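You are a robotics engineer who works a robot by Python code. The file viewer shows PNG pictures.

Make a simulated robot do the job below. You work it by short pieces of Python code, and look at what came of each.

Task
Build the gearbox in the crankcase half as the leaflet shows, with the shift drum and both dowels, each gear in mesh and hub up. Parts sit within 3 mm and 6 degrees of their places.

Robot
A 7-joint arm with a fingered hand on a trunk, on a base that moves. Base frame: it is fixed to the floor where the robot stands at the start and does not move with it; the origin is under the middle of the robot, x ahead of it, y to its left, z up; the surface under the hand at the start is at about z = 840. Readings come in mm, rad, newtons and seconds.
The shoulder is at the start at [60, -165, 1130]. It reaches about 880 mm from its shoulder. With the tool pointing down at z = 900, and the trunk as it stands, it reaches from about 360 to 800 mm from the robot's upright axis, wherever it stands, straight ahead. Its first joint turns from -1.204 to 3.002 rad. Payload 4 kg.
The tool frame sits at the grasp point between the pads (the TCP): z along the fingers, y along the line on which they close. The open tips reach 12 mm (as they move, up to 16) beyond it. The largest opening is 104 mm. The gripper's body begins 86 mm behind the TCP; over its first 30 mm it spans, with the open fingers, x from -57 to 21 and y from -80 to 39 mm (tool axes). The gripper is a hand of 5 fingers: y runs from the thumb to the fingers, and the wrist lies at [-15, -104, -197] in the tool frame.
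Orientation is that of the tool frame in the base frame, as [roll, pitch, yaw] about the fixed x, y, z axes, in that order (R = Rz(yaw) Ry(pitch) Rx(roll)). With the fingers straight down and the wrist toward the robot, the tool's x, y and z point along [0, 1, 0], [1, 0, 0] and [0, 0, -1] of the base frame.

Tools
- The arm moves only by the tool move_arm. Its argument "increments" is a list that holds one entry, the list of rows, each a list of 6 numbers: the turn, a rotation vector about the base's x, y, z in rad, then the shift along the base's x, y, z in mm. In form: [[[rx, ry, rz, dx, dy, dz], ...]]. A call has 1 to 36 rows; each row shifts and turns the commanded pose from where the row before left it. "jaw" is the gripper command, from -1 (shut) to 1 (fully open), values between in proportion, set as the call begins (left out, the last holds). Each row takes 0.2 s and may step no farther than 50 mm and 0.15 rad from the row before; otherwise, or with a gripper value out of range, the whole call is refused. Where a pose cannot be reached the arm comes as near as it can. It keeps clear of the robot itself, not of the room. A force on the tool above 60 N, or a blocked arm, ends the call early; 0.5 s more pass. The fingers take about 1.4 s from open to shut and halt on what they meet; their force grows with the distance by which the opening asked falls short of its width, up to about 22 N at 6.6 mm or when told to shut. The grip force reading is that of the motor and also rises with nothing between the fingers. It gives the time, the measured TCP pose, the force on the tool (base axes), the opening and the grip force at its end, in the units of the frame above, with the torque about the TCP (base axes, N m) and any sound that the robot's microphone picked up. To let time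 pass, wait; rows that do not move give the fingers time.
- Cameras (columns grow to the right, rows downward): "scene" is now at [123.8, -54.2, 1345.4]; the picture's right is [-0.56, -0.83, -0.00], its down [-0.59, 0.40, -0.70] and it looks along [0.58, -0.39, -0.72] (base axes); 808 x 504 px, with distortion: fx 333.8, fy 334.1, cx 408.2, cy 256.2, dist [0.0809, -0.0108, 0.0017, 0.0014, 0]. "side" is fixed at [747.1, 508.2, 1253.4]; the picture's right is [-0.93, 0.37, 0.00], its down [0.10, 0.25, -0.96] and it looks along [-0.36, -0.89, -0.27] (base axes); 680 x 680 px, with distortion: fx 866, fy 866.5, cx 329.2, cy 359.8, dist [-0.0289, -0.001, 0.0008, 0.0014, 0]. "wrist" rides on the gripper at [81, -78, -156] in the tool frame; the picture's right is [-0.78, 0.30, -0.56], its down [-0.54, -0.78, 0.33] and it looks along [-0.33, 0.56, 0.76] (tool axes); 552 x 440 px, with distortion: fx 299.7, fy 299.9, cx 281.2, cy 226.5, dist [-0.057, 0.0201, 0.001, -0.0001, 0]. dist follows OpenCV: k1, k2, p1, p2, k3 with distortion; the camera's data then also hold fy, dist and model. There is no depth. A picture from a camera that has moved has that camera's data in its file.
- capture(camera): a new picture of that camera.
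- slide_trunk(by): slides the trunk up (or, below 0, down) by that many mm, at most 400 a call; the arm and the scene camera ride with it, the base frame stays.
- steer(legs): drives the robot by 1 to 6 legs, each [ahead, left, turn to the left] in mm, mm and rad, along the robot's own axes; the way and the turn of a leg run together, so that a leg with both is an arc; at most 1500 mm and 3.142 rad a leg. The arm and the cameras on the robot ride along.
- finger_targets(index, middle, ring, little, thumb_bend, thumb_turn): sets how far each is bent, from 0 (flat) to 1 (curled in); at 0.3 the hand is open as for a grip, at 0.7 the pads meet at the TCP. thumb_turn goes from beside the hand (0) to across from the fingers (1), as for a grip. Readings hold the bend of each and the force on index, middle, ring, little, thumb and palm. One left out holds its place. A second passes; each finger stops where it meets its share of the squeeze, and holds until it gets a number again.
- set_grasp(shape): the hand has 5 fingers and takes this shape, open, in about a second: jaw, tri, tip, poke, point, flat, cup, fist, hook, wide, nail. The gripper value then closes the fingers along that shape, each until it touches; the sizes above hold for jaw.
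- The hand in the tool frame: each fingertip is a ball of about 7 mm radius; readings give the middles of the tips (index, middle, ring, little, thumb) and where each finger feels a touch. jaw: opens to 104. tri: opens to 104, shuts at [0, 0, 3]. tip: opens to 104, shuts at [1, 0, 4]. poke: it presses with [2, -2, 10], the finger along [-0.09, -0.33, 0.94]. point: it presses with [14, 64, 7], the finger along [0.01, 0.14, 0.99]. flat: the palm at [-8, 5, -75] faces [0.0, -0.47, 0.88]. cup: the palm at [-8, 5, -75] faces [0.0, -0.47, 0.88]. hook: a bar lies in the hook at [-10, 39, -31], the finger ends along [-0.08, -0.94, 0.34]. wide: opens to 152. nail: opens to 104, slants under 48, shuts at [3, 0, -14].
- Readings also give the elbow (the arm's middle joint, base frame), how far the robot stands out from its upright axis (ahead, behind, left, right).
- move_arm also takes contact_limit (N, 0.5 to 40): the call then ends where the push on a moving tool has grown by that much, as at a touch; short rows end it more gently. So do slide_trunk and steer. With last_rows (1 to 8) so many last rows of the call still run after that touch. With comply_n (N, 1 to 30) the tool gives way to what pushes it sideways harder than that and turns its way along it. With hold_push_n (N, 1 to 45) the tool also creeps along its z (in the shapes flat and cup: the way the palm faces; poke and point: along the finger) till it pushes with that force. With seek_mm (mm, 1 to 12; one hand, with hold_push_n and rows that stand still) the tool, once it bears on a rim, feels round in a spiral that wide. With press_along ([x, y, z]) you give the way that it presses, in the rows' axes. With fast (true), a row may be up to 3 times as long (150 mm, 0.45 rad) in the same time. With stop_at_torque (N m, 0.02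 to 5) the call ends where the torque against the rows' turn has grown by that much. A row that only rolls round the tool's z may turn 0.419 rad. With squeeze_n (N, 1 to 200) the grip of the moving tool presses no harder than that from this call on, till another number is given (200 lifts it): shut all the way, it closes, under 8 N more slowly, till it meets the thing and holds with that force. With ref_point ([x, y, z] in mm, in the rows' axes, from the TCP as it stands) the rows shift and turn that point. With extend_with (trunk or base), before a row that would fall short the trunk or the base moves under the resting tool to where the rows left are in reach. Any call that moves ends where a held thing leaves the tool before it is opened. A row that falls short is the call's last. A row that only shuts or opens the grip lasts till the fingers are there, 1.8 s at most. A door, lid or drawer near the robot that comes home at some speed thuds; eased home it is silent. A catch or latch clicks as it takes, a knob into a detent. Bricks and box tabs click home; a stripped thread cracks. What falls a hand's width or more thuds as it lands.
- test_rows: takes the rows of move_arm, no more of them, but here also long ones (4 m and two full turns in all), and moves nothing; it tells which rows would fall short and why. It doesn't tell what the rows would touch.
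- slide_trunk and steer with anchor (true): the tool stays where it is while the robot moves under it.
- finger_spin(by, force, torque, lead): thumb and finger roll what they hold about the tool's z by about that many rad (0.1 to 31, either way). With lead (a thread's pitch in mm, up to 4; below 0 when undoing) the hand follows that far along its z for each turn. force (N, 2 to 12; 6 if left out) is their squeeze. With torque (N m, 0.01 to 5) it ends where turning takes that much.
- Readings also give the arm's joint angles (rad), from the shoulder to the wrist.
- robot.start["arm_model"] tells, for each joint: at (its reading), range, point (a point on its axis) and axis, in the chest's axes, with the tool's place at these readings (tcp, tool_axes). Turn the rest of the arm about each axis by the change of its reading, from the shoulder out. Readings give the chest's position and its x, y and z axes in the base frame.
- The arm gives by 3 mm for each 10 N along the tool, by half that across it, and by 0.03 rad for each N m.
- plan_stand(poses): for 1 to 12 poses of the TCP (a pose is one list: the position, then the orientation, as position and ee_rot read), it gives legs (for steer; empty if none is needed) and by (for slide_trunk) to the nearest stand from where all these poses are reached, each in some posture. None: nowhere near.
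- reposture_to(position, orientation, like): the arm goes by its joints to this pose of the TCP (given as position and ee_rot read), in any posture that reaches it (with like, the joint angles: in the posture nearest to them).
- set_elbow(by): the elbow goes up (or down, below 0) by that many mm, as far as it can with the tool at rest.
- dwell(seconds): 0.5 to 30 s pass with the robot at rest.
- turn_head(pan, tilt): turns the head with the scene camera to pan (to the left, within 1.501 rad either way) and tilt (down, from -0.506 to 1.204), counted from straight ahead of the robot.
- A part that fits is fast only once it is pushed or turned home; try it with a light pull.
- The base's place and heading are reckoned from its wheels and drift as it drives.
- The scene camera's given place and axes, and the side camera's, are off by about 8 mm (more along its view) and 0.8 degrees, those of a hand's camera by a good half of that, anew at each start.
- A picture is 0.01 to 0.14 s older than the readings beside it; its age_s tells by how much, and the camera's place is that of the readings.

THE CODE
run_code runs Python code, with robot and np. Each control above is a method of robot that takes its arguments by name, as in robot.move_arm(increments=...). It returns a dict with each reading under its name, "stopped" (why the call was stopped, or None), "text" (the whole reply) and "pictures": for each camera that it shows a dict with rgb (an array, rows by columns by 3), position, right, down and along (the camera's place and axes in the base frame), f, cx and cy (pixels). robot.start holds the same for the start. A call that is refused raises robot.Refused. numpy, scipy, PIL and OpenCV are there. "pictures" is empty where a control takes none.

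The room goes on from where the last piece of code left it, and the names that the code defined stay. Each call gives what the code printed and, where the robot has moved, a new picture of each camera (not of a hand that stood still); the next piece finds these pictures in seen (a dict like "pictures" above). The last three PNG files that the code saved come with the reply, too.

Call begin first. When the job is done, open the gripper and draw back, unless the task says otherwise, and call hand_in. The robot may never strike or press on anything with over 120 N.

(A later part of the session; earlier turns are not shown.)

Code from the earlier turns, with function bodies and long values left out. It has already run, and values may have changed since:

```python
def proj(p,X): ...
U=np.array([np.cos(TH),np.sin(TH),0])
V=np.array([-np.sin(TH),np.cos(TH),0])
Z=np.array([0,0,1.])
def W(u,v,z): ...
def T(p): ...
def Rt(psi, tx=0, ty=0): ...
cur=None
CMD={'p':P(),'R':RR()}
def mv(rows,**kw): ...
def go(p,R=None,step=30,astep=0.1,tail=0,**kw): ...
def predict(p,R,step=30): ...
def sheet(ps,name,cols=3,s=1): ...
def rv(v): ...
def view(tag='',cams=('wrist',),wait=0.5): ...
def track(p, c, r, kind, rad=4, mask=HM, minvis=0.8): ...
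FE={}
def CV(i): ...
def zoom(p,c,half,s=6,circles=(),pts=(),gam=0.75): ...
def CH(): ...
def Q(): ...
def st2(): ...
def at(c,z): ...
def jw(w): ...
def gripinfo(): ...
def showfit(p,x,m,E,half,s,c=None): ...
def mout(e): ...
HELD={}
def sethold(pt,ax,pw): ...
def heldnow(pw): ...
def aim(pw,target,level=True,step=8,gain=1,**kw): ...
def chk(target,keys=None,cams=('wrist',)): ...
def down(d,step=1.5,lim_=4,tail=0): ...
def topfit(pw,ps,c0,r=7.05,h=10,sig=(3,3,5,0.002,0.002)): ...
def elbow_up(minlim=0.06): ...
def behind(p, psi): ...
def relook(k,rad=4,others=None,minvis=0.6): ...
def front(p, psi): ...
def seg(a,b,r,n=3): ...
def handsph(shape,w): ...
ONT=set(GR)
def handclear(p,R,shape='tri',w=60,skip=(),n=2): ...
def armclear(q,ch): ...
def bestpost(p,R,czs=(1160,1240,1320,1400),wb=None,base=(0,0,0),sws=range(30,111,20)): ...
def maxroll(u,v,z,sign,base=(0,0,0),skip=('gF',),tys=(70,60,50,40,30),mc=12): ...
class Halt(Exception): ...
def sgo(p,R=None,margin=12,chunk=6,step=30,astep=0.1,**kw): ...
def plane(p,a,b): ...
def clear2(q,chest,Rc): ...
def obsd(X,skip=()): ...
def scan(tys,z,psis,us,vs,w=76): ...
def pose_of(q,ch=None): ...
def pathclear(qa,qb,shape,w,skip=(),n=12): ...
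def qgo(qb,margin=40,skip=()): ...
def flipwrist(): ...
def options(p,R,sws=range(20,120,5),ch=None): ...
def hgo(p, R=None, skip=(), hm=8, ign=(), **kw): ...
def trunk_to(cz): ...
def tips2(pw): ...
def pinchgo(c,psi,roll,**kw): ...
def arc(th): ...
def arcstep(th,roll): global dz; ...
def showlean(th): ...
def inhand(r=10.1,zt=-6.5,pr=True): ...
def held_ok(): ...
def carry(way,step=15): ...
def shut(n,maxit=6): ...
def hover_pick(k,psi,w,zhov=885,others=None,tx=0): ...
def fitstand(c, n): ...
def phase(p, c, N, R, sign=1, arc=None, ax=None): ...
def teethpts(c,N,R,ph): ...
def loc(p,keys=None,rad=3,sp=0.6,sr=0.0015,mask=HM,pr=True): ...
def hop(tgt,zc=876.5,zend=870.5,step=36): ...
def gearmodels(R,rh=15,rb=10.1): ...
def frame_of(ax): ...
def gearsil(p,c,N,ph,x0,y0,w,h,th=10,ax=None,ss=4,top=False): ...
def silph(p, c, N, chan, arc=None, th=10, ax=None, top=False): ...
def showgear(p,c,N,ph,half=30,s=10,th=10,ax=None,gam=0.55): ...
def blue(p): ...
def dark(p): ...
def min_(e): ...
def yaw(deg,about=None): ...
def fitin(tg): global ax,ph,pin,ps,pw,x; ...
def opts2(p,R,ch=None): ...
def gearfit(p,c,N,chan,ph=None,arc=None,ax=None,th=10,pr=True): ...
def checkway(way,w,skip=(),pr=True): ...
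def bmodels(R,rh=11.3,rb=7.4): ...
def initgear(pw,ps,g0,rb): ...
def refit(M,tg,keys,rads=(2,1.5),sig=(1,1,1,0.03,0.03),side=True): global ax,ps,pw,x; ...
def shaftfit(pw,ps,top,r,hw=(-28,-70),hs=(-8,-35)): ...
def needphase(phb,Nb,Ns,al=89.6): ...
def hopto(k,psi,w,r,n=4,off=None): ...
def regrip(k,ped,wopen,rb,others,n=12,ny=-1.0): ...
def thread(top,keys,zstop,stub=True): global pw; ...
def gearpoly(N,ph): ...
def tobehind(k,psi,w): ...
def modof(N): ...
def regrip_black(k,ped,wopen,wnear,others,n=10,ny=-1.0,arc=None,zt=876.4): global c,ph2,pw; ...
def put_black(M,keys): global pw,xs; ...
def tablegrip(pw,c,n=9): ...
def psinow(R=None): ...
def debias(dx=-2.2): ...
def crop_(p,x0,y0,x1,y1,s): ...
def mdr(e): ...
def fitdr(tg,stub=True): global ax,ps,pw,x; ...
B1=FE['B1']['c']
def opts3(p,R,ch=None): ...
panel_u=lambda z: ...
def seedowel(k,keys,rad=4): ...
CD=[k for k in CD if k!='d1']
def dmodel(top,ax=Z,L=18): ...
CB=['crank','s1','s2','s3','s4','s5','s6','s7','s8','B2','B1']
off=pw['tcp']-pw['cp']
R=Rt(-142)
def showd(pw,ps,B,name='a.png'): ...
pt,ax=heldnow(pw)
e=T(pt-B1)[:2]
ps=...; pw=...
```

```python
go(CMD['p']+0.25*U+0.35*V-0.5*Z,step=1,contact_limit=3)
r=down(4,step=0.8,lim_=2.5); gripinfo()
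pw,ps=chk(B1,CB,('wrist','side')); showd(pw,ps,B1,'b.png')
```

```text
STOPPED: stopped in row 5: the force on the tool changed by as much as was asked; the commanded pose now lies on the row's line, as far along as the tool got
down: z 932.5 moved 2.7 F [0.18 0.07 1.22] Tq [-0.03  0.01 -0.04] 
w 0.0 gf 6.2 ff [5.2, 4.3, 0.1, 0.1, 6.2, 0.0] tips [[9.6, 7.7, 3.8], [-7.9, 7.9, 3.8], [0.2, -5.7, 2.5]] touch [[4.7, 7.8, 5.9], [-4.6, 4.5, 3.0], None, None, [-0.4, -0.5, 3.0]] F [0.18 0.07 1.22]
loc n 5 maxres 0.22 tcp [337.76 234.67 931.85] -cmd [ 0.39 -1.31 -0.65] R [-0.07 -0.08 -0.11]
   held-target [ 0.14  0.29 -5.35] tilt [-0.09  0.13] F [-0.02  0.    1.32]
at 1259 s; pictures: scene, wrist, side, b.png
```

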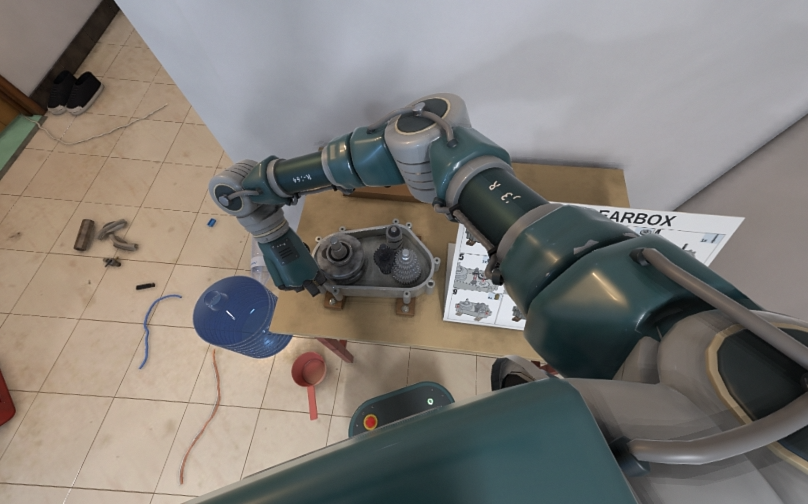

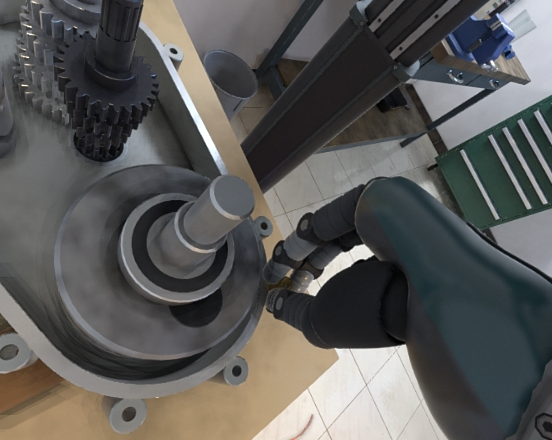

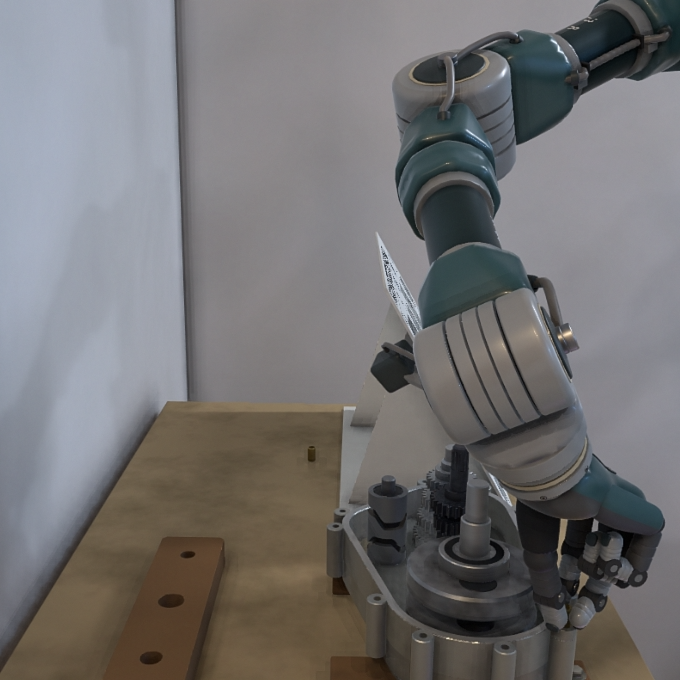

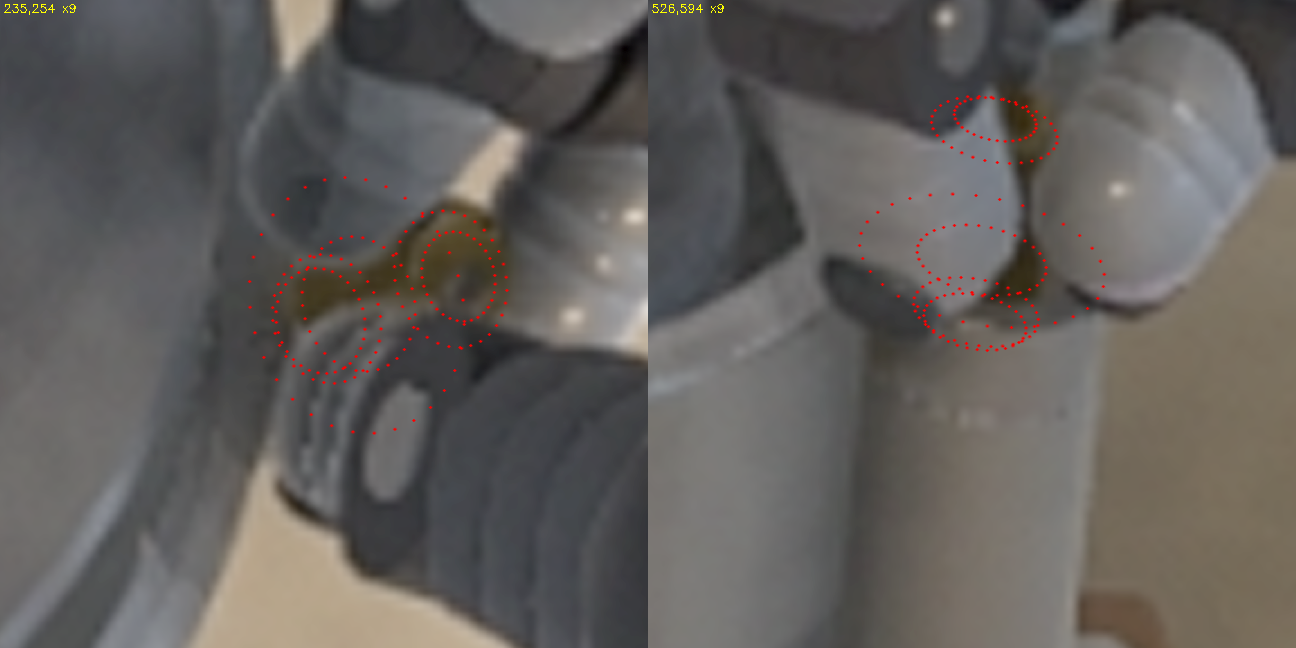

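```python
r=mv([[0,0,0,0,0,0.3]]+[[0.]*6]*4,jaw=jw(11)); gripinfo(); print(r.get('sound'))
pw,ps=chk(B1,CB,('wrist','side'))
def showat(views,B,depth,name,half=36,s=9):
    m=dmodel(B+(18-depth)*Z)[:2]+[(B,4.9),(B,9.3)]
    sheet([zoom(CV(p),B+4*Z,half,s,circles=m,gam=0.7) for p in views],name,len(views))
showat([pw,ps],B1,9,'b.png')
```

```text
w 11.1 gf 0.0 ff [0.1, 0.0, 0.0, 0.1, 0.0, 0.1] tips [[9.3, 13.2, 4.3], [-8.6, 14.0, 3.7], [-0.2, -13.0, 3.9]] touch None F [ 0.05 -0.13 -0.14]
None
loc n 5 maxres 0.23 tcp [337.95 234.54 932.1 ] -cmd [ 0.58 -1.44 -0.7 ] R [-0.09 -0.05 -0.1 ]
   held-target [ 0.32  0.16 -5.1 ] tilt [-0.06  0.15] F [ 0.37  0.22 -0.09]
at 1261 s; pictures: scene, wrist, side, b.png
```

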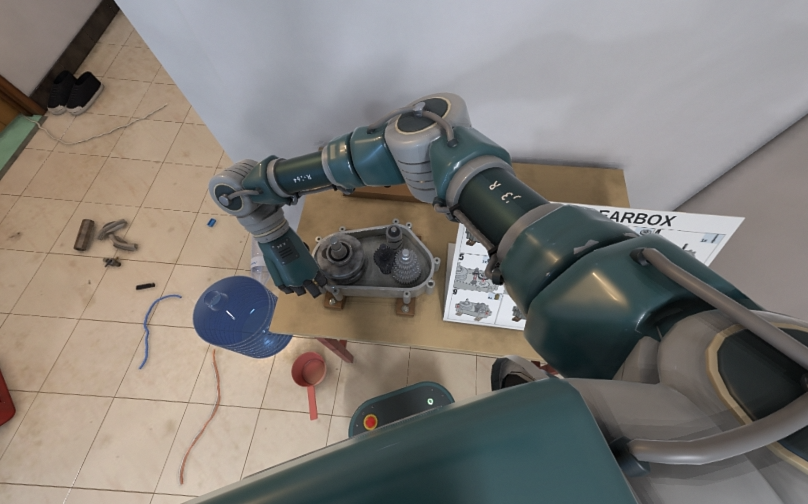

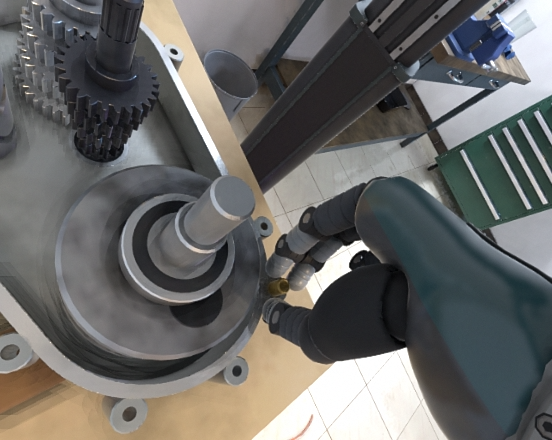

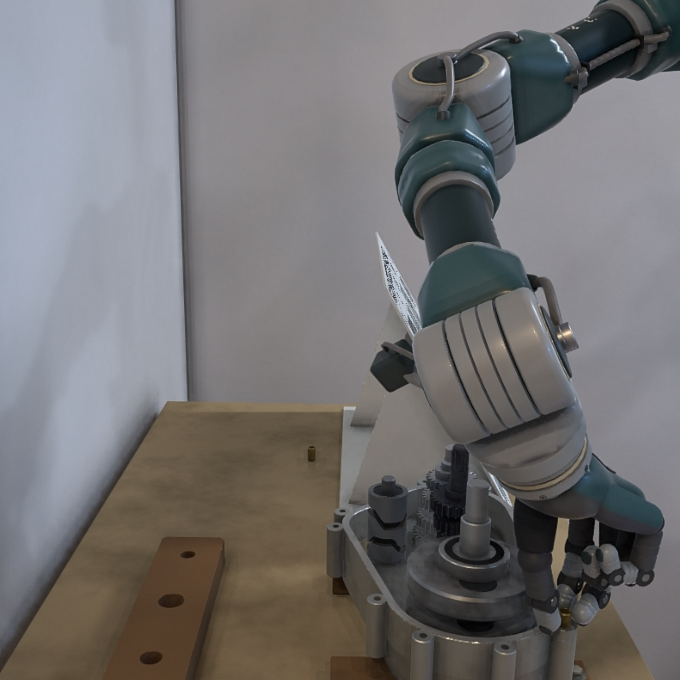

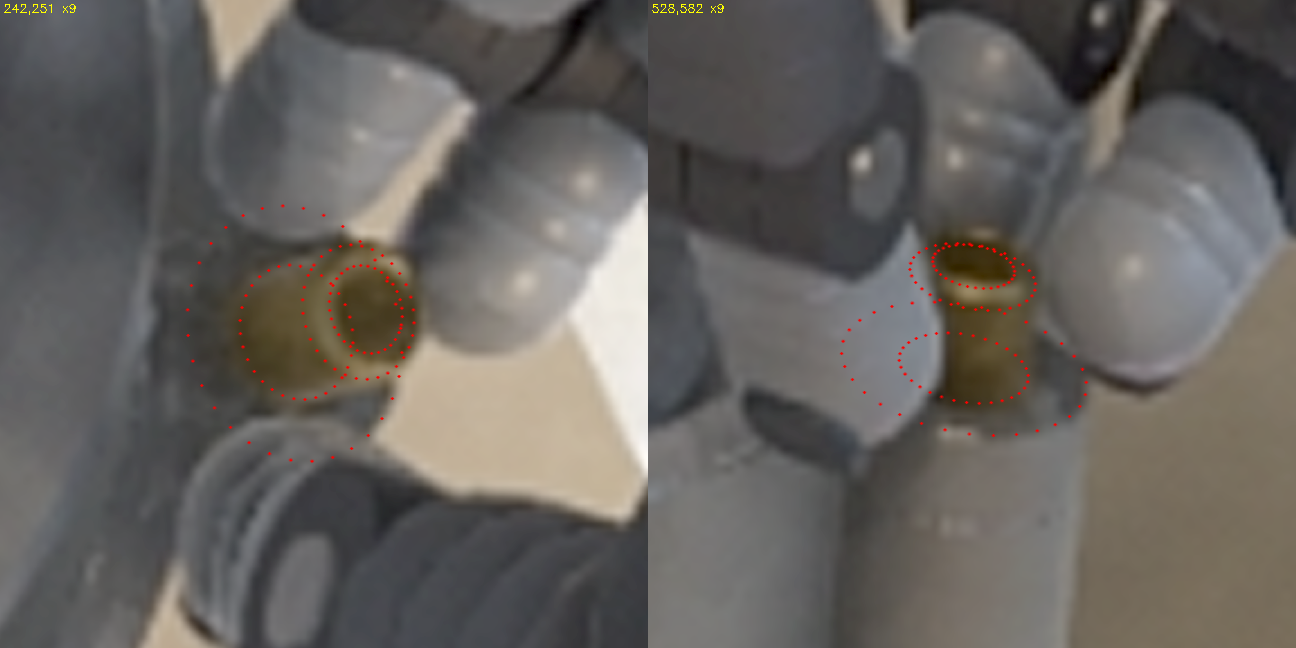

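```python
r=go(CMD['p']+16*Z,step=3,contact_limit=3); gripinfo()
pw,ps=chk(B1,CB,('wrist','side'))
def dtop(views,B,h0=9):
    obs=[]
    for p in views:
        t=track(CV(p),B+h0*Z,3.1,'hole',3,mask=None); print('  ',p['cam'],t)
        obs.append((CV(p),t[0]))
    return obs
showat([pw,ps],B1,9,'b.png',half=26,s=12)
print(dtop([pw,ps],B1)[0][1])
```

```text
w 11.1 gf 0.0 ff [0.1, 0.0, 0.1, 0.1, 0.0, 0.0] tips [[9.3, 13.2, 4.3], [-8.6, 14.0, 3.7], [-0.2, -13.0, 3.9]] touch None F [-0.52 -0.32  0.8 ]
loc n 6 maxres 0.34 tcp [338.14 234.9  947.93] -cmd [ 0.78 -1.08 -0.87] R [-0.07 -0.12 -0.12]
   held-target [ 0.53  0.52 10.73] tilt [-0.13  0.14] F [ 0.08 -0.03 -0.08]
   wrist (array([271.27, 289.85]), np.float64(1.1364080803957781), np.float64(4.172827715542015))
   side (array([564.24, 610.45]), np.float64(1.1228614420527798), np.float64(4.885627567303672))
[271.27 289.85]
at 1263 s; pictures: scene, wrist, side, b.png
```

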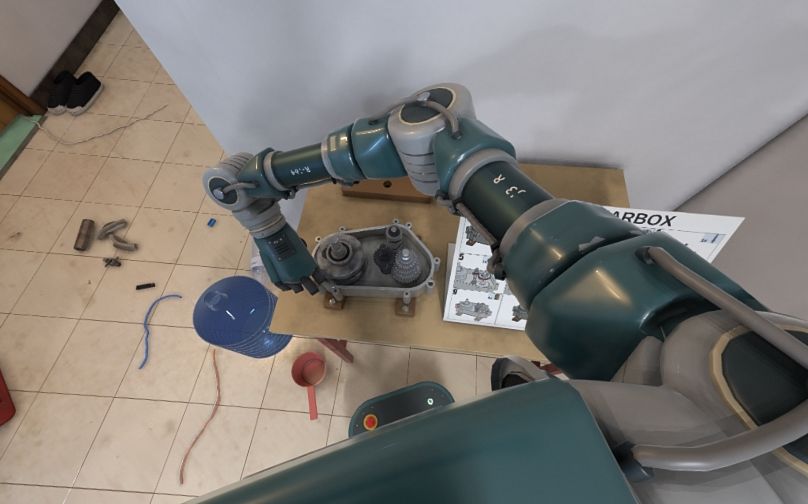

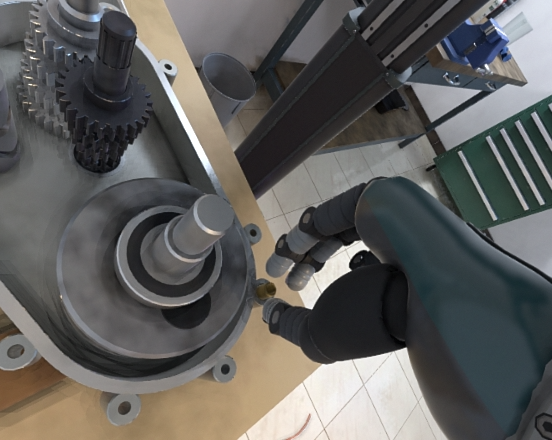

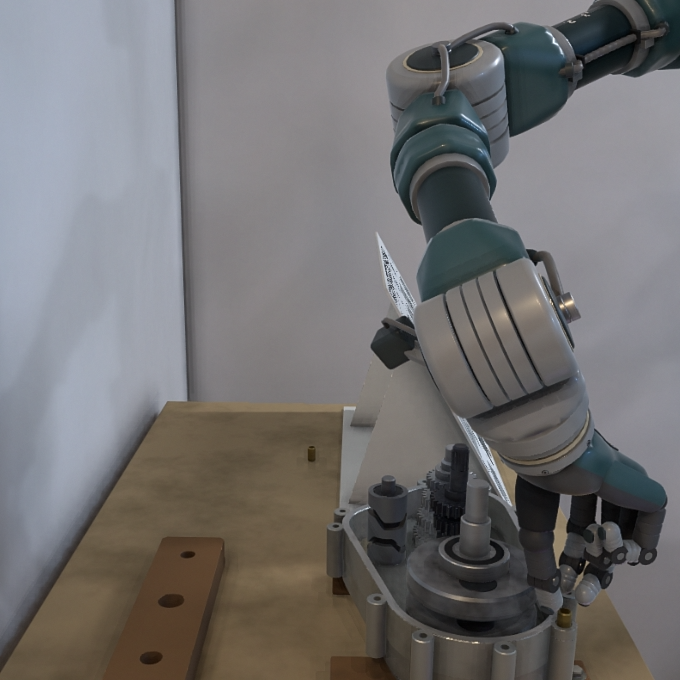

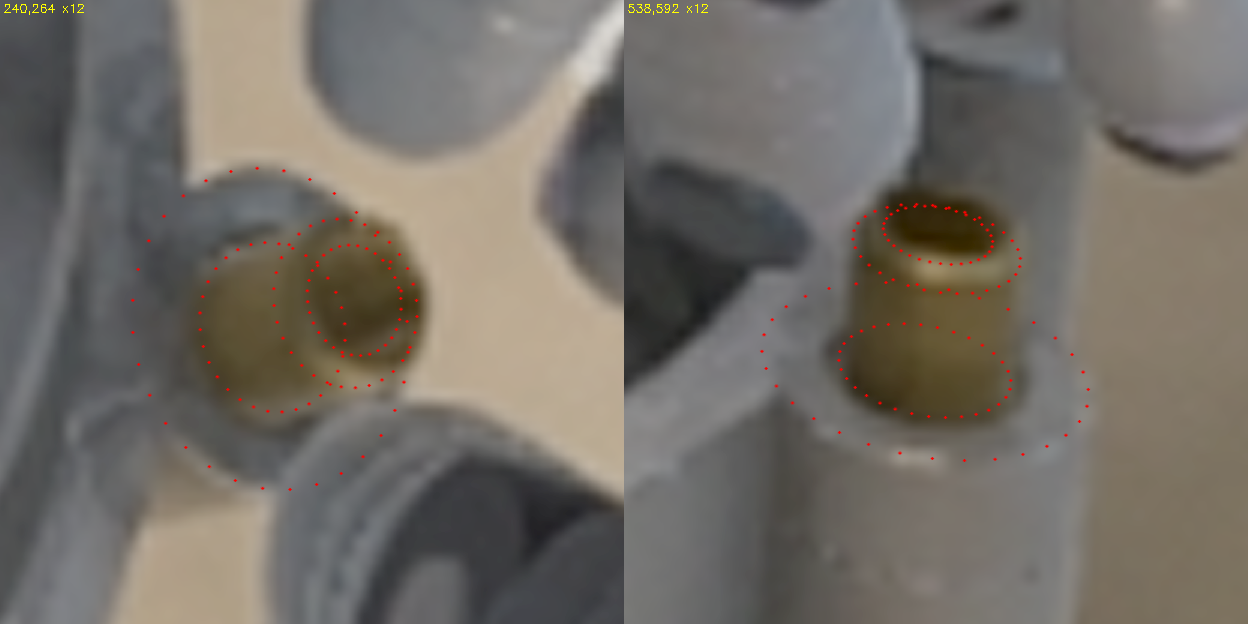

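```python
def protr(views,B):
    out=[]
    for p in views:
        t=track(CV(p),B+9.7*Z,3.3,'hole',3,mask=None)
        hs=np.arange(0,18,0.05); d=[np.linalg.norm(proj(CV(p),B+h*Z)[0]-t[0]) for h in hs]; out.append((p['cam'],round(hs[np.argmin(d)],2),round(min(d),2)))
    print('proud',out)
protr([pw,ps],B1)
HELD['p']=np.array(cur['fingertips'][0]); 
aim(pw,B1+22*Z,step=4,level=False,contact_limit=3)
pw=chk(B1+22*Z,CB)
aim(pw,B1+18.5*Z,step=2,level=False,contact_limit=3)
r=down(5,step=0.8,lim_=5); gripinfo()
pw,ps=chk(B1,CB,('wrist','side'))
sheet([zoom(CV(p),B1+8*Z,40,7) for p in (pw,ps)],'a.png',2)
r=go(CMD['p']+14*Z,step=3)
pw,ps=chk(B1,CB,('wrist','side')); protr([pw,ps],B1)
showat([pw,ps],B1,8.3,'b.png',half=26,s=12)
```

```text
proud [('wrist', np.float64(10.7), np.float64(1.38)), ('side', np.float64(9.9), np.float64(0.03))]
loc n 5 maxres 0.28 tcp [339.63 248.16 947.15] -cmd [-0.2  -0.72 -0.39] R [-0.1  -0.17 -0.11]
   held-target [-0.97  0.35  0.48] tilt [-0.17  0.16] F [-0.24 -0.04  0.08]
STOPPED: stopped in row 6: the force on the tool changed by as much as was asked; the commanded pose now lies on the row's line, as far along as the tool got
down: z 941.2 moved 2.4 F [-0.19  0.27  2.41] Tq [ 0.01  0.01 -0.01] 
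w 10.6 gf 0.1 ff [1.6, 0.0, 0.0, 0.0, 0.0, 0.0] tips [[8.9, 12.1, 3.7], [-8.6, 14.0, 3.7], [-0.2, -13.0, 3.9]] touch [[6.1, 14.6, 11.7], None, None, None, None] F [-0.19  0.27  2.41]
loc n 6 maxres 0.25 tcp [341.34 247.37 941.58] -cmd [ 0.53 -1.15  0.18] R [-0.04 -0.21 -0.1 ]
   held-target [ 0.73 -0.44 16.91] tilt [-0.13  0.18] F [ 0.03 -0.13  1.29]
loc n 6 maxres 0.26 tcp [341.42 247.78 955.64] -cmd [ 0.61 -0.74  0.24] R [-0.01 -0.16 -0.12]
   held-target [ 0.8  -0.02 30.97] tilt [-0.08  0.14] F [-0.38 -0.28 -0.37]
proud [('wrist', np.float64(9.95), np.float64(0.92)), ('side', np.float64(9.75), np.float64(0.11))]
at 1270 s; pictures: scene, wrist, side, a.png, b.png
```

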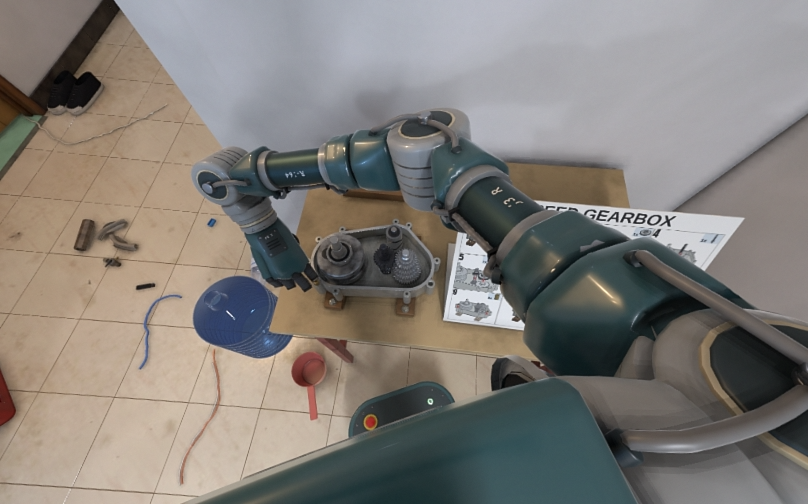

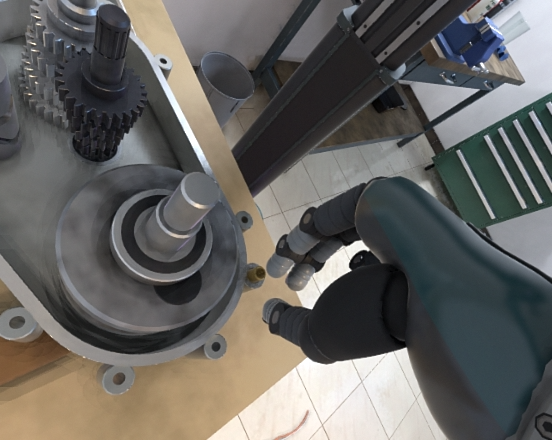

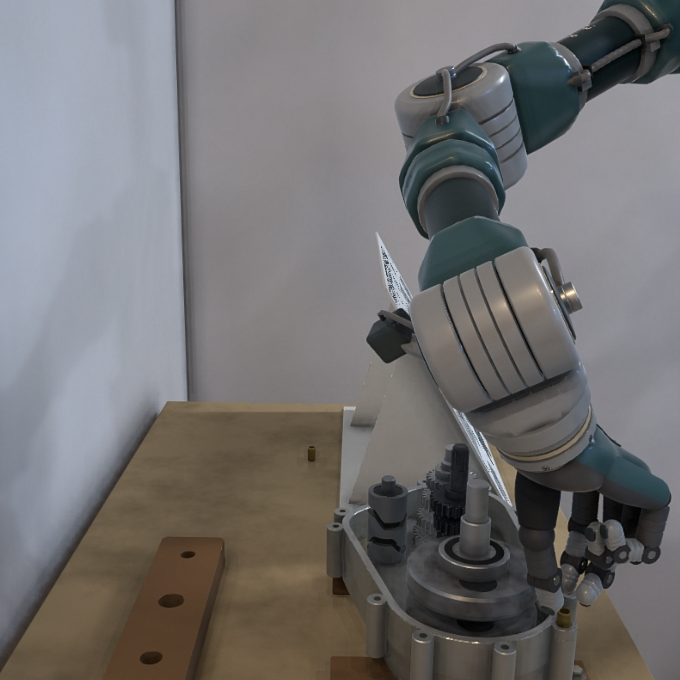

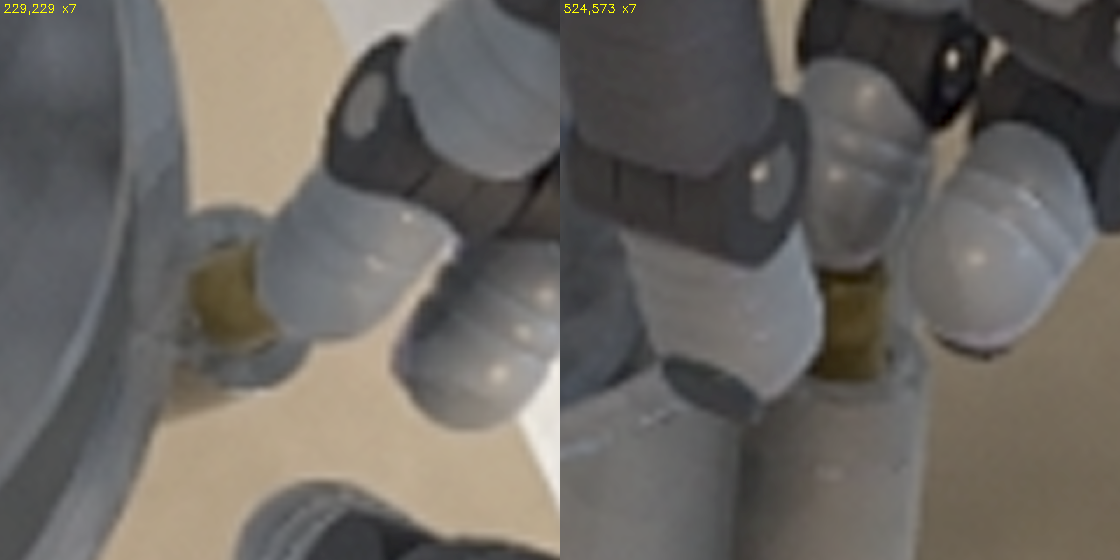

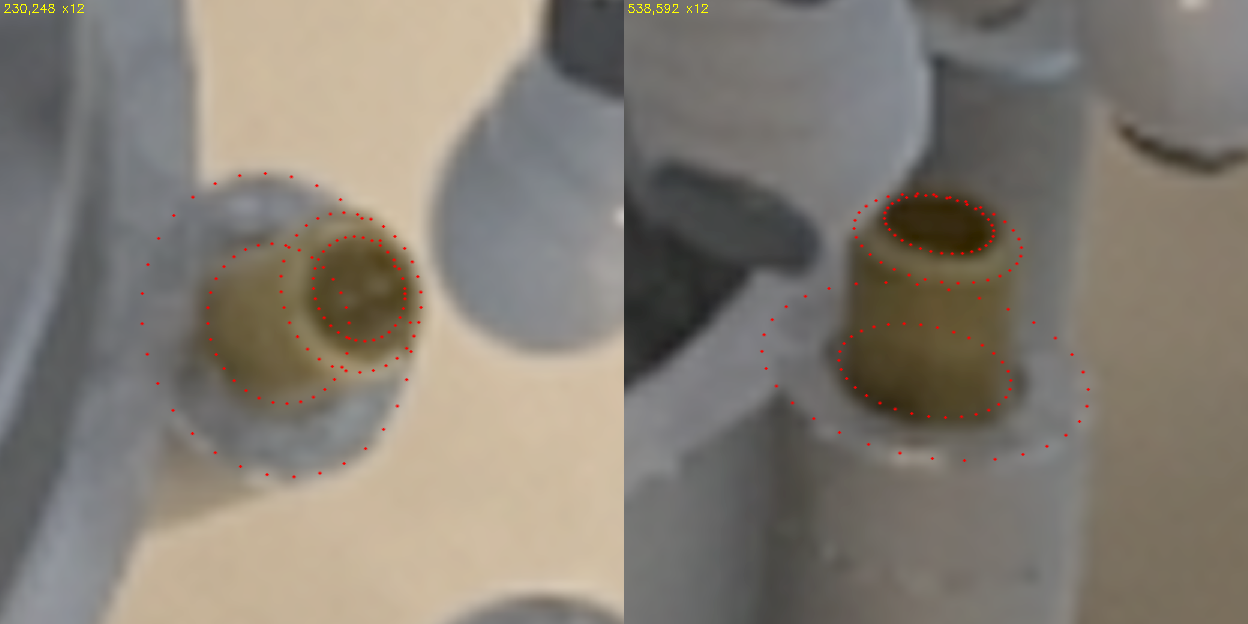

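```python
OBS_B1=True
hgo(W(338,250,1045),CMD['R'],step=15,hm=5)
print(T(FE['d2']['c']),ONT)
```

```text
[ 527.46 -255.13  858.68] {'d2'}
at 1272 s; pictures: scene, wrist, side
```

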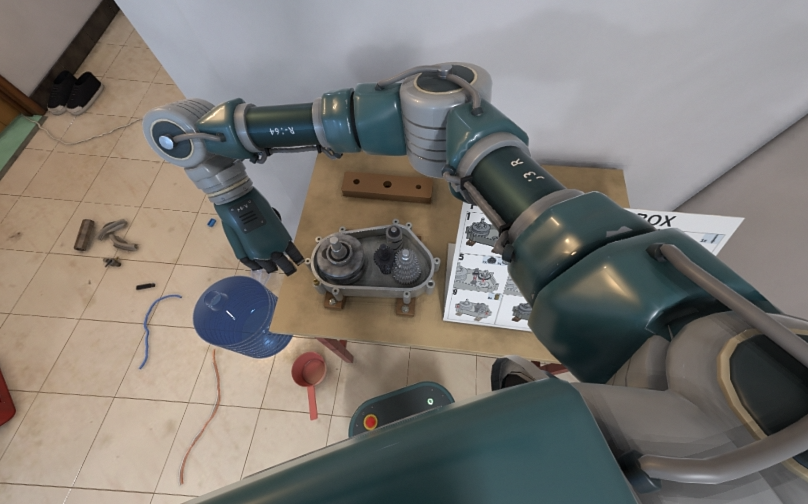

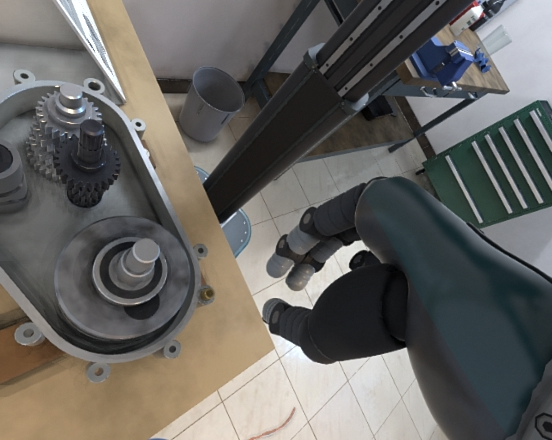

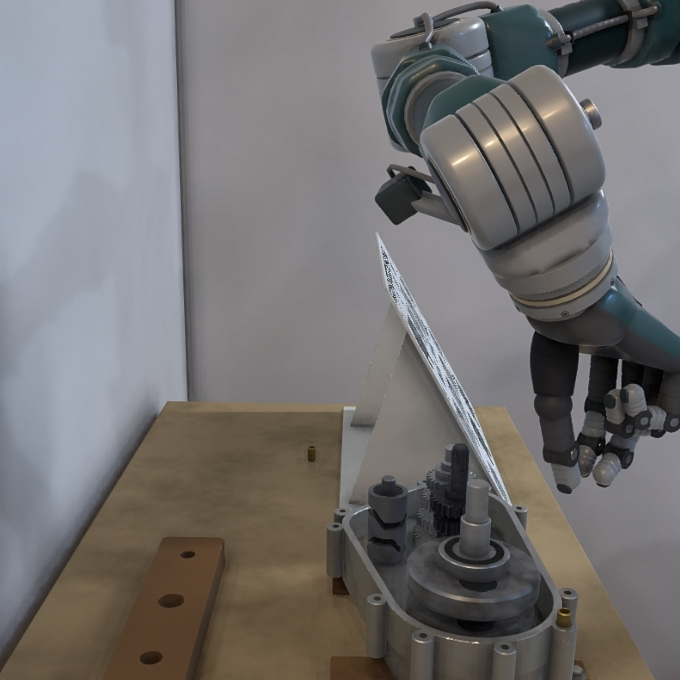

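```python
print(CH(),Q())
for psi in (-100,-110,-120,-130,-140,-150):
  for z in (857.5,930,1000):
    R=Rt(psi); p=W(527.5,-255.1,z)-R@np.array([0.6,2.3,0])
    o=options(p,R,range(20,100,6)); o=[x for x in o if x[1]>0.05]
    print(psi,z,handclear(p,R,'tri',14,('d2','table'),3),[(x[0],x[1],x[2]) for x in o[:4]])
```

```text
[   3.9   -1.9 1387.7] [ 1.28  0.02 -1.61  1.25 -1.3   1.8   1.02]
-100 857.5 [(26, 'leaf', 7), (116, 'wall', 45), (183, 'case', 44)] [(44, 0.17, (19, 'fore')), (50, 0.31, (16, 'fore')), (56, 0.47, (11, 'fore')), (62, 0.62, (7, 'fore'))]
-100 930 [(42, 'leaf', 43), (116, 'wall', 45), (221, 'case', 42)] [(50, 0.13, (21, 'w6')), (56, 0.29, (21, 'w6')), (62, 0.48, (21, 'w6')), (68, 0.47, (21, 'w6'))]
-100 1000 [(19, 'leaf', 38), (116, 'wall', 45), (255, 'case', 14)] [(56, 0.08, (23, 'palm')), (62, 0.27, (23, 'palm')), (68, 0.38, (23, 'palm')), (74, 0.31, (23, 'palm'))]
-110 857.5 [(24, 'leaf', 7), (105, 'wall', 45), (192, 'case', 43)] [(38, 0.06, (35, 'fore')), (44, 0.19, (32, 'fore')), (50, 0.33, (28, 'fore')), (56, 0.48, (23, 'fore'))]
-110 930 [(46, 'leaf', 38), (105, 'wall', 45), (225, 'case', 42)] [(50, 0.16, (39, 'w6')), (56, 0.32, (39, 'w6')), (62, 0.5, (40, 'w6')), (68, 0.44, (40, 'w6'))]
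-110 1000 [(15, 'leaf', 38), (105, 'wall', 45), (257, 'case', 14)] [(56, 0.12, (23, 'palm')), (62, 0.3, (23, 'palm')), (68, 0.36, (23, 'palm')), (74, 0.28, (23, 'palm'))]
-120 857.5 [(22, 'leaf', 7), (98, 'wall', 45), (200, 'case', 42)] [(38, 0.08, (40, 'palm')), (44, 0.21, (40, 'palm')), (50, 0.35, (39, 'fore')), (56, 0.5, (34, 'fore'))]
-120 930 [(43, 'leaf', 38), (98, 'wall', 45), (230, 'case', 42)] [(50, 0.18, (51, 'palm')), (56, 0.34, (51, 'palm')), (62, 0.5, (51, 'palm')), (68, 0.43, (52, 'palm'))]
-120 1000 [(13, 'leaf', 38), (98, 'wall', 45), (260, 'case', 14)] [(56, 0.15, (22, 'palm')), (62, 0.33, (22, 'palm')), (68, 0.34, (22, 'palm')), (74, 0.27, (22, 'palm'))]
-130 857.5 [(21, 'leaf', 7), (94, 'wall', 45), (208, 'case', 42)] [(38, 0.11, (40, 'palm')), (44, 0.24, (40, 'palm')), (50, 0.38, (40, 'palm')), (56, 0.52, (40, 'palm'))]
-130 930 [(42, 'leaf', 38), (94, 'wall', 45), (231, 'case', 27)] [(44, 0.07, (51, 'palm')), (50, 0.21, (51, 'palm')), (56, 0.36, (51, 'palm')), (62, 0.48, (51, 'palm'))]
-130 1000 [(12, 'leaf', 38), (94, 'wall', 45), (258, 'case', 27)] [(56, 0.18, (21, 'palm')), (62, 0.35, (21, 'palm')), (68, 0.33, (21, 'palm')), (74, 0.26, (21, 'palm'))]
-140 857.5 [(20, 'leaf', 7), (94, 'wall', 45), (216, 'case', 42)] [(38, 0.13, (40, 'palm')), (44, 0.26, (40, 'palm')), (50, 0.4, (40, 'palm')), (56, 0.55, (40, 'palm'))]
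-140 930 [(42, 'leaf', 38), (94, 'wall', 45), (229, 'case', 27)] [(44, 0.09, (50, 'palm')), (50, 0.23, (50, 'palm')), (56, 0.39, (50, 'palm')), (62, 0.47, (50, 'palm'))]
-140 1000 [(12, 'leaf', 38), (94, 'wall', 45), (257, 'case', 27)] [(56, 0.2, (21, 'palm')), (62, 0.38, (21, 'palm')), (68, 0.32, (21, 'palm')), (74, 0.25, (21, 'palm'))]
-150 857.5 [(19, 'leaf', 7), (97, 'wall', 46), (213, 'case', 28)] [(38, 0.16, (40, 'palm')), (44, 0.29, (40, 'palm')), (50, 0.43, (40, 'palm')), (56, 0.58, (40, 'palm'))]
-150 930 [(44, 'leaf', 38), (97, 'wall', 46), (224, 'case', 25)] [(44, 0.12, (51, 'palm')), (50, 0.26, (51, 'palm')), (56, 0.42, (51, 'palm')), (62, 0.47, (51, 'palm'))]
-150 1000 [(14, 'leaf', 38), (97, 'wall', 46), (253, 'case', 25)] [(50, 0.07, (22, 'palm')), (56, 0.23, (22, 'palm')), (62, 0.39, (22, 'palm')), (68, 0.32, (22, 'palm'))]
at 1272 s; pictures: none, as the robot has not moved
```

```python
hgo(W(420,230,1060),Rt(-125),jaw=jw(14)); hgo(W(540,80,1050),Rt(-100)); st2()
hgo(W(575,-30,1030),Rt(-110),hm=20); elbow_up(0.15); st2()
hgo(W(572,-150,990),Rt(-122),hm=20); elbow_up(0.15); st2()
hgo(W(565,-250,940),Rt(-128),hm=20,step=20); elbow_up(0.15); st2()
```

```text
uvz [ 542.8    78.71 1049.2 ] sw 68 q [ 1.57  0.34 -2.03  1.32 -1.48  1.76 -0.05] lim 0.24 (82, 'palm') fore (197, 174) cz 1393.7 F [ 0.5  0.1 -0.3] None
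uvz [ 577.9   -31.66 1027.7 ] sw 51 q [ 1.65  0.47 -2.35  1.3  -1.33  1.53 -0.12] lim 0.22 (53, 'cam') fore (175, 121) cz 1411.9 F [ 0.5  0.1 -0.3] None
uvz [ 575.22 -150.86  989.2 ] sw 53 q [ 1.6   0.74 -2.33  1.33 -1.4   1.5  -0.1 ] lim 0.23 (48, 'cam') fore (147, 102) cz 1399.2 F [-0.56 -0.99 -0.1 ] None
uvz [ 566.21 -252.98  939.9 ] sw 47 q [ 1.49  0.88 -2.37  1.23 -1.44  1.38 -0.19] lim 0.2 (53, 'cam') fore (119, 100) cz 1401.2 F [ 0.43 -0.25  0.6 ] None
at 1283 s; pictures: scene, wrist, side
```

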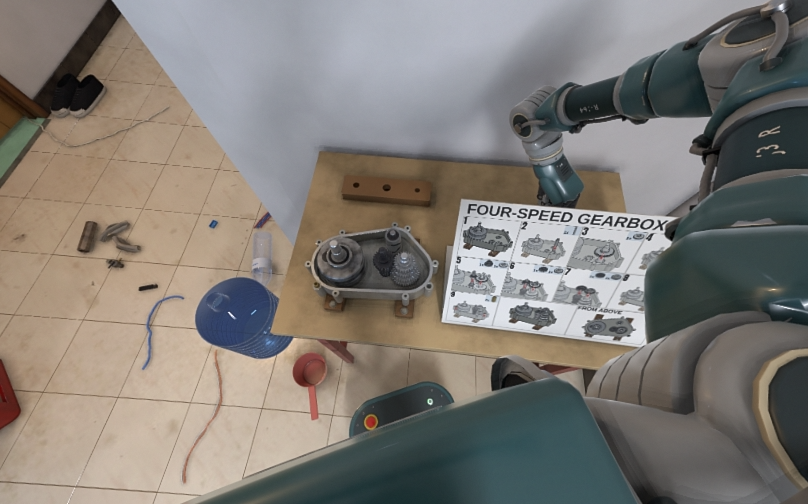

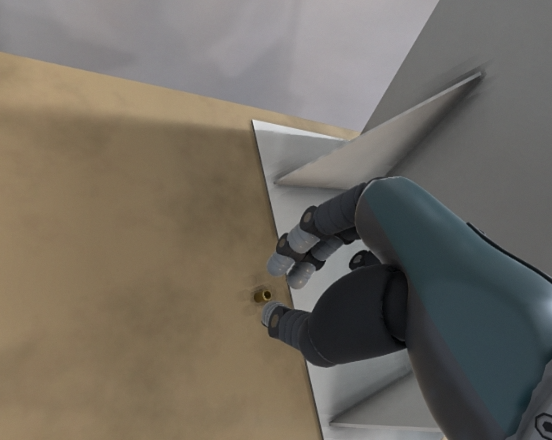

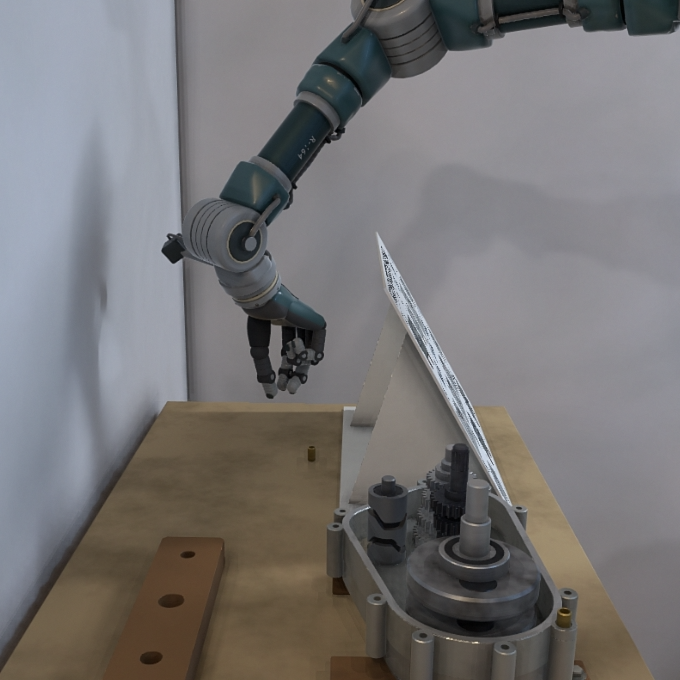

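```python
pw,c,h=seedowel('d2',CD,rad=5)
R=Rt(-128); off=pw['tcp']-pw['cp']
hgo(c+40*Z-R@np.array([0.6,1.8,0])-off,R,skip=('d2',),hm=15,step=15); elbow_up(0.15); st2()
pw,c,h=seedowel('d2',CD,rad=5)
def overd(pw,c,dz,hx=np.array([0.6,1.8,0]),**kw):
    w=np.cross(-pw['Rtool'][:,2],Z); Rw=rv(w)
    tgt=c+dz*Z-Rw@pw['Rtool']@hx
    return hgo(CMD['p']+tgt-pw['tcp'],Rw@CMD['R'],skip=('d2',),ign=('table',),hm=10,**kw)
overd(pw,c,17,step=6); st2()
pw,c,h=seedowel('d2',CD,rad=5); ps=view('d2',('side',),wait=0)
sheet([zoom(CV(pw),c,40,7,circles=dmodel(c)),zoom(CV(ps),c,28,10,circles=dmodel(c),pts=[pw['tcp']+pw['Rtool']@np.array(cur['fingertips'][i]) for i in (0,1,4)])],'a.png',2)
```

```text
loc n 0 maxres 0 tcp [ 566.71 -252.94  940.7 ] -cmd [ 1.71 -2.94  0.7 ] R [ 0.24 -0.12  0.32]
d2 [ 527.29 -255.23  858.4 ] 1.04 6.0 in tool [-29.72  26.28  82.21]
uvz [ 527.96 -251.83  897.2 ] sw 46 q [ 1.43  0.9  -2.37  1.32 -1.49  1.31 -0.09] lim 0.2 (67, 'palm') fore (72, 139) cz 1392.1 F [-0.2 -0.3  0.4] None
loc n 0 maxres 0 tcp [ 528.01 -253.56  897.19] -cmd [ 1.79 -3.06 -0.51] R [ 0.39 -0.09  0.31]
d2 [ 527.93 -255.49  858.4 ] 1.09 5.4 in tool [ 1.24  1.83 38.77]
uvz [ 528.7  -252.06  875.7 ] sw 50 q [ 1.29  0.89 -2.23  1.24 -1.55  1.33 -0.1 ] lim 0.34 (59, 'fore') fore (59, 138) cz 1394.6 F [-0.26  0.11  0.7 ] None
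loc n 0 maxres 0 tcp [ 528.69 -252.52  875.76] -cmd [ 1.93 -1.88 -0.15] R [0.15 0.04 0.29]
d2 [ 527.84 -255.56  858.4 ] 1.12 4.9 in tool [ 1.18  2.84 17.37]
at 1288 s; pictures: scene, wrist, side, a.png
```

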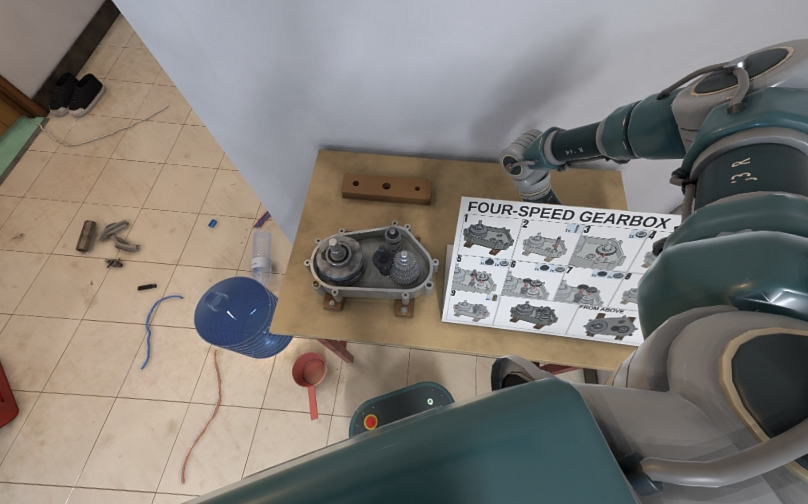

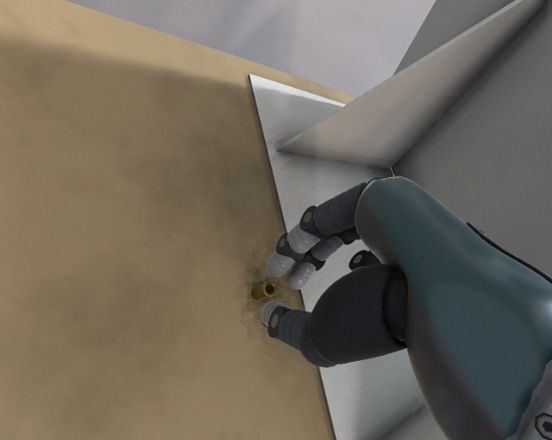

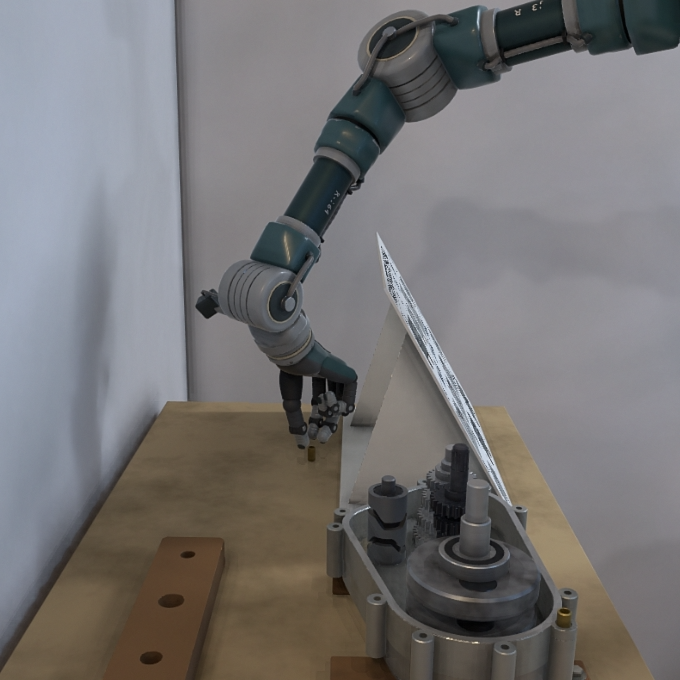

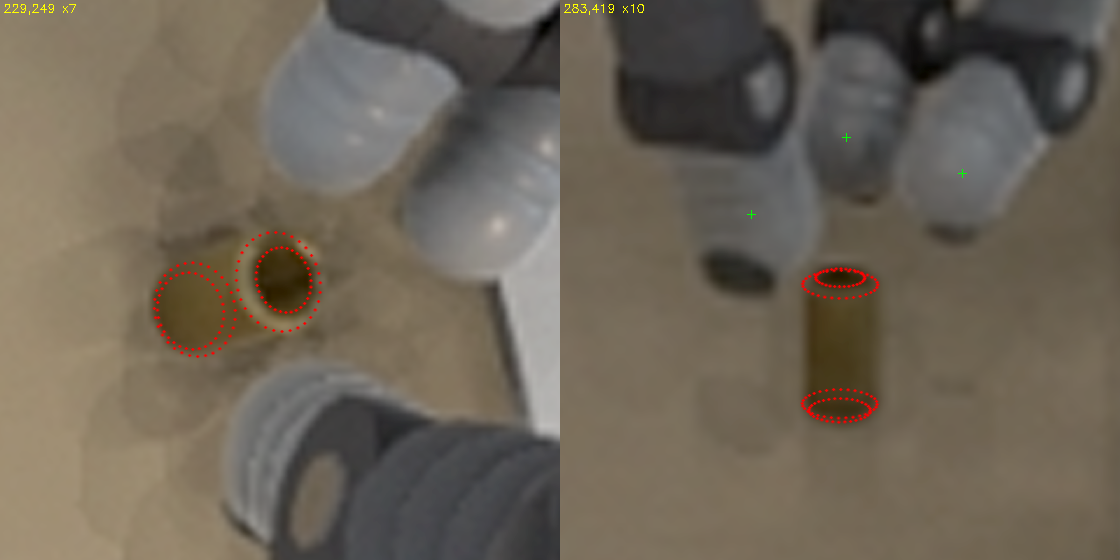

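```python
overd(pw,c,6,step=3,contact_limit=3)
pw,c,h=seedowel('d2',CD,rad=4)
overd(pw,c,-0.9,step=2,contact_limit=3)
pw,c,h=seedowel('d2',CD,rad=4); ps=view('d2',('side',),wait=0); gripinfo(); st2()
sheet([zoom(CV(pw),c,40,7,circles=dmodel(c)),zoom(CV(ps),c,28,10,circles=dmodel(c),pts=[pw['tcp']+pw['Rtool']@np.array(cur['fingertips'][i]) for i in (0,1,4)])],'a.png',2)
```

```text
loc n 0 maxres 0 tcp [ 528.45 -254.31  863.85] -cmd [ 1.91 -2.41 -0.7 ] R [-0.16  0.18  0.2 ]
d2 [ 528.71 -255.14  858.4 ] 1.09 4.9 in tool [0.7  0.47 5.45]
loc n 0 maxres 0 tcp [ 530.12 -252.99  858.66] -cmd [ 2.7  -2.06  0.46] R [0.13 0.42 0.21]
d2 [ 528.42 -254.61  858.4 ] 1.09 5.4 in tool [-0.35  2.32  0.26]
w 13.9 gf 0.1 ff [0.0, 0.0, 0.0, 0.1, 0.1, 0.0] tips [[9.3, 14.0, 3.7], [-9.4, 14.3, 4.1], [0.6, -15.2, 3.2]] touch None F [-0.16 -0.27 -0.18]
uvz [ 530.01 -252.6   858.  ] sw 51 q [ 1.22  0.88 -2.15  1.18 -1.57  1.33 -0.13] lim 0.41 (44, 'palm') fore (49, 137) cz 1392.2 F [ 0.01 -0.54  0.  ] None
at 1291 s; pictures: scene, wrist, side, a.png
```

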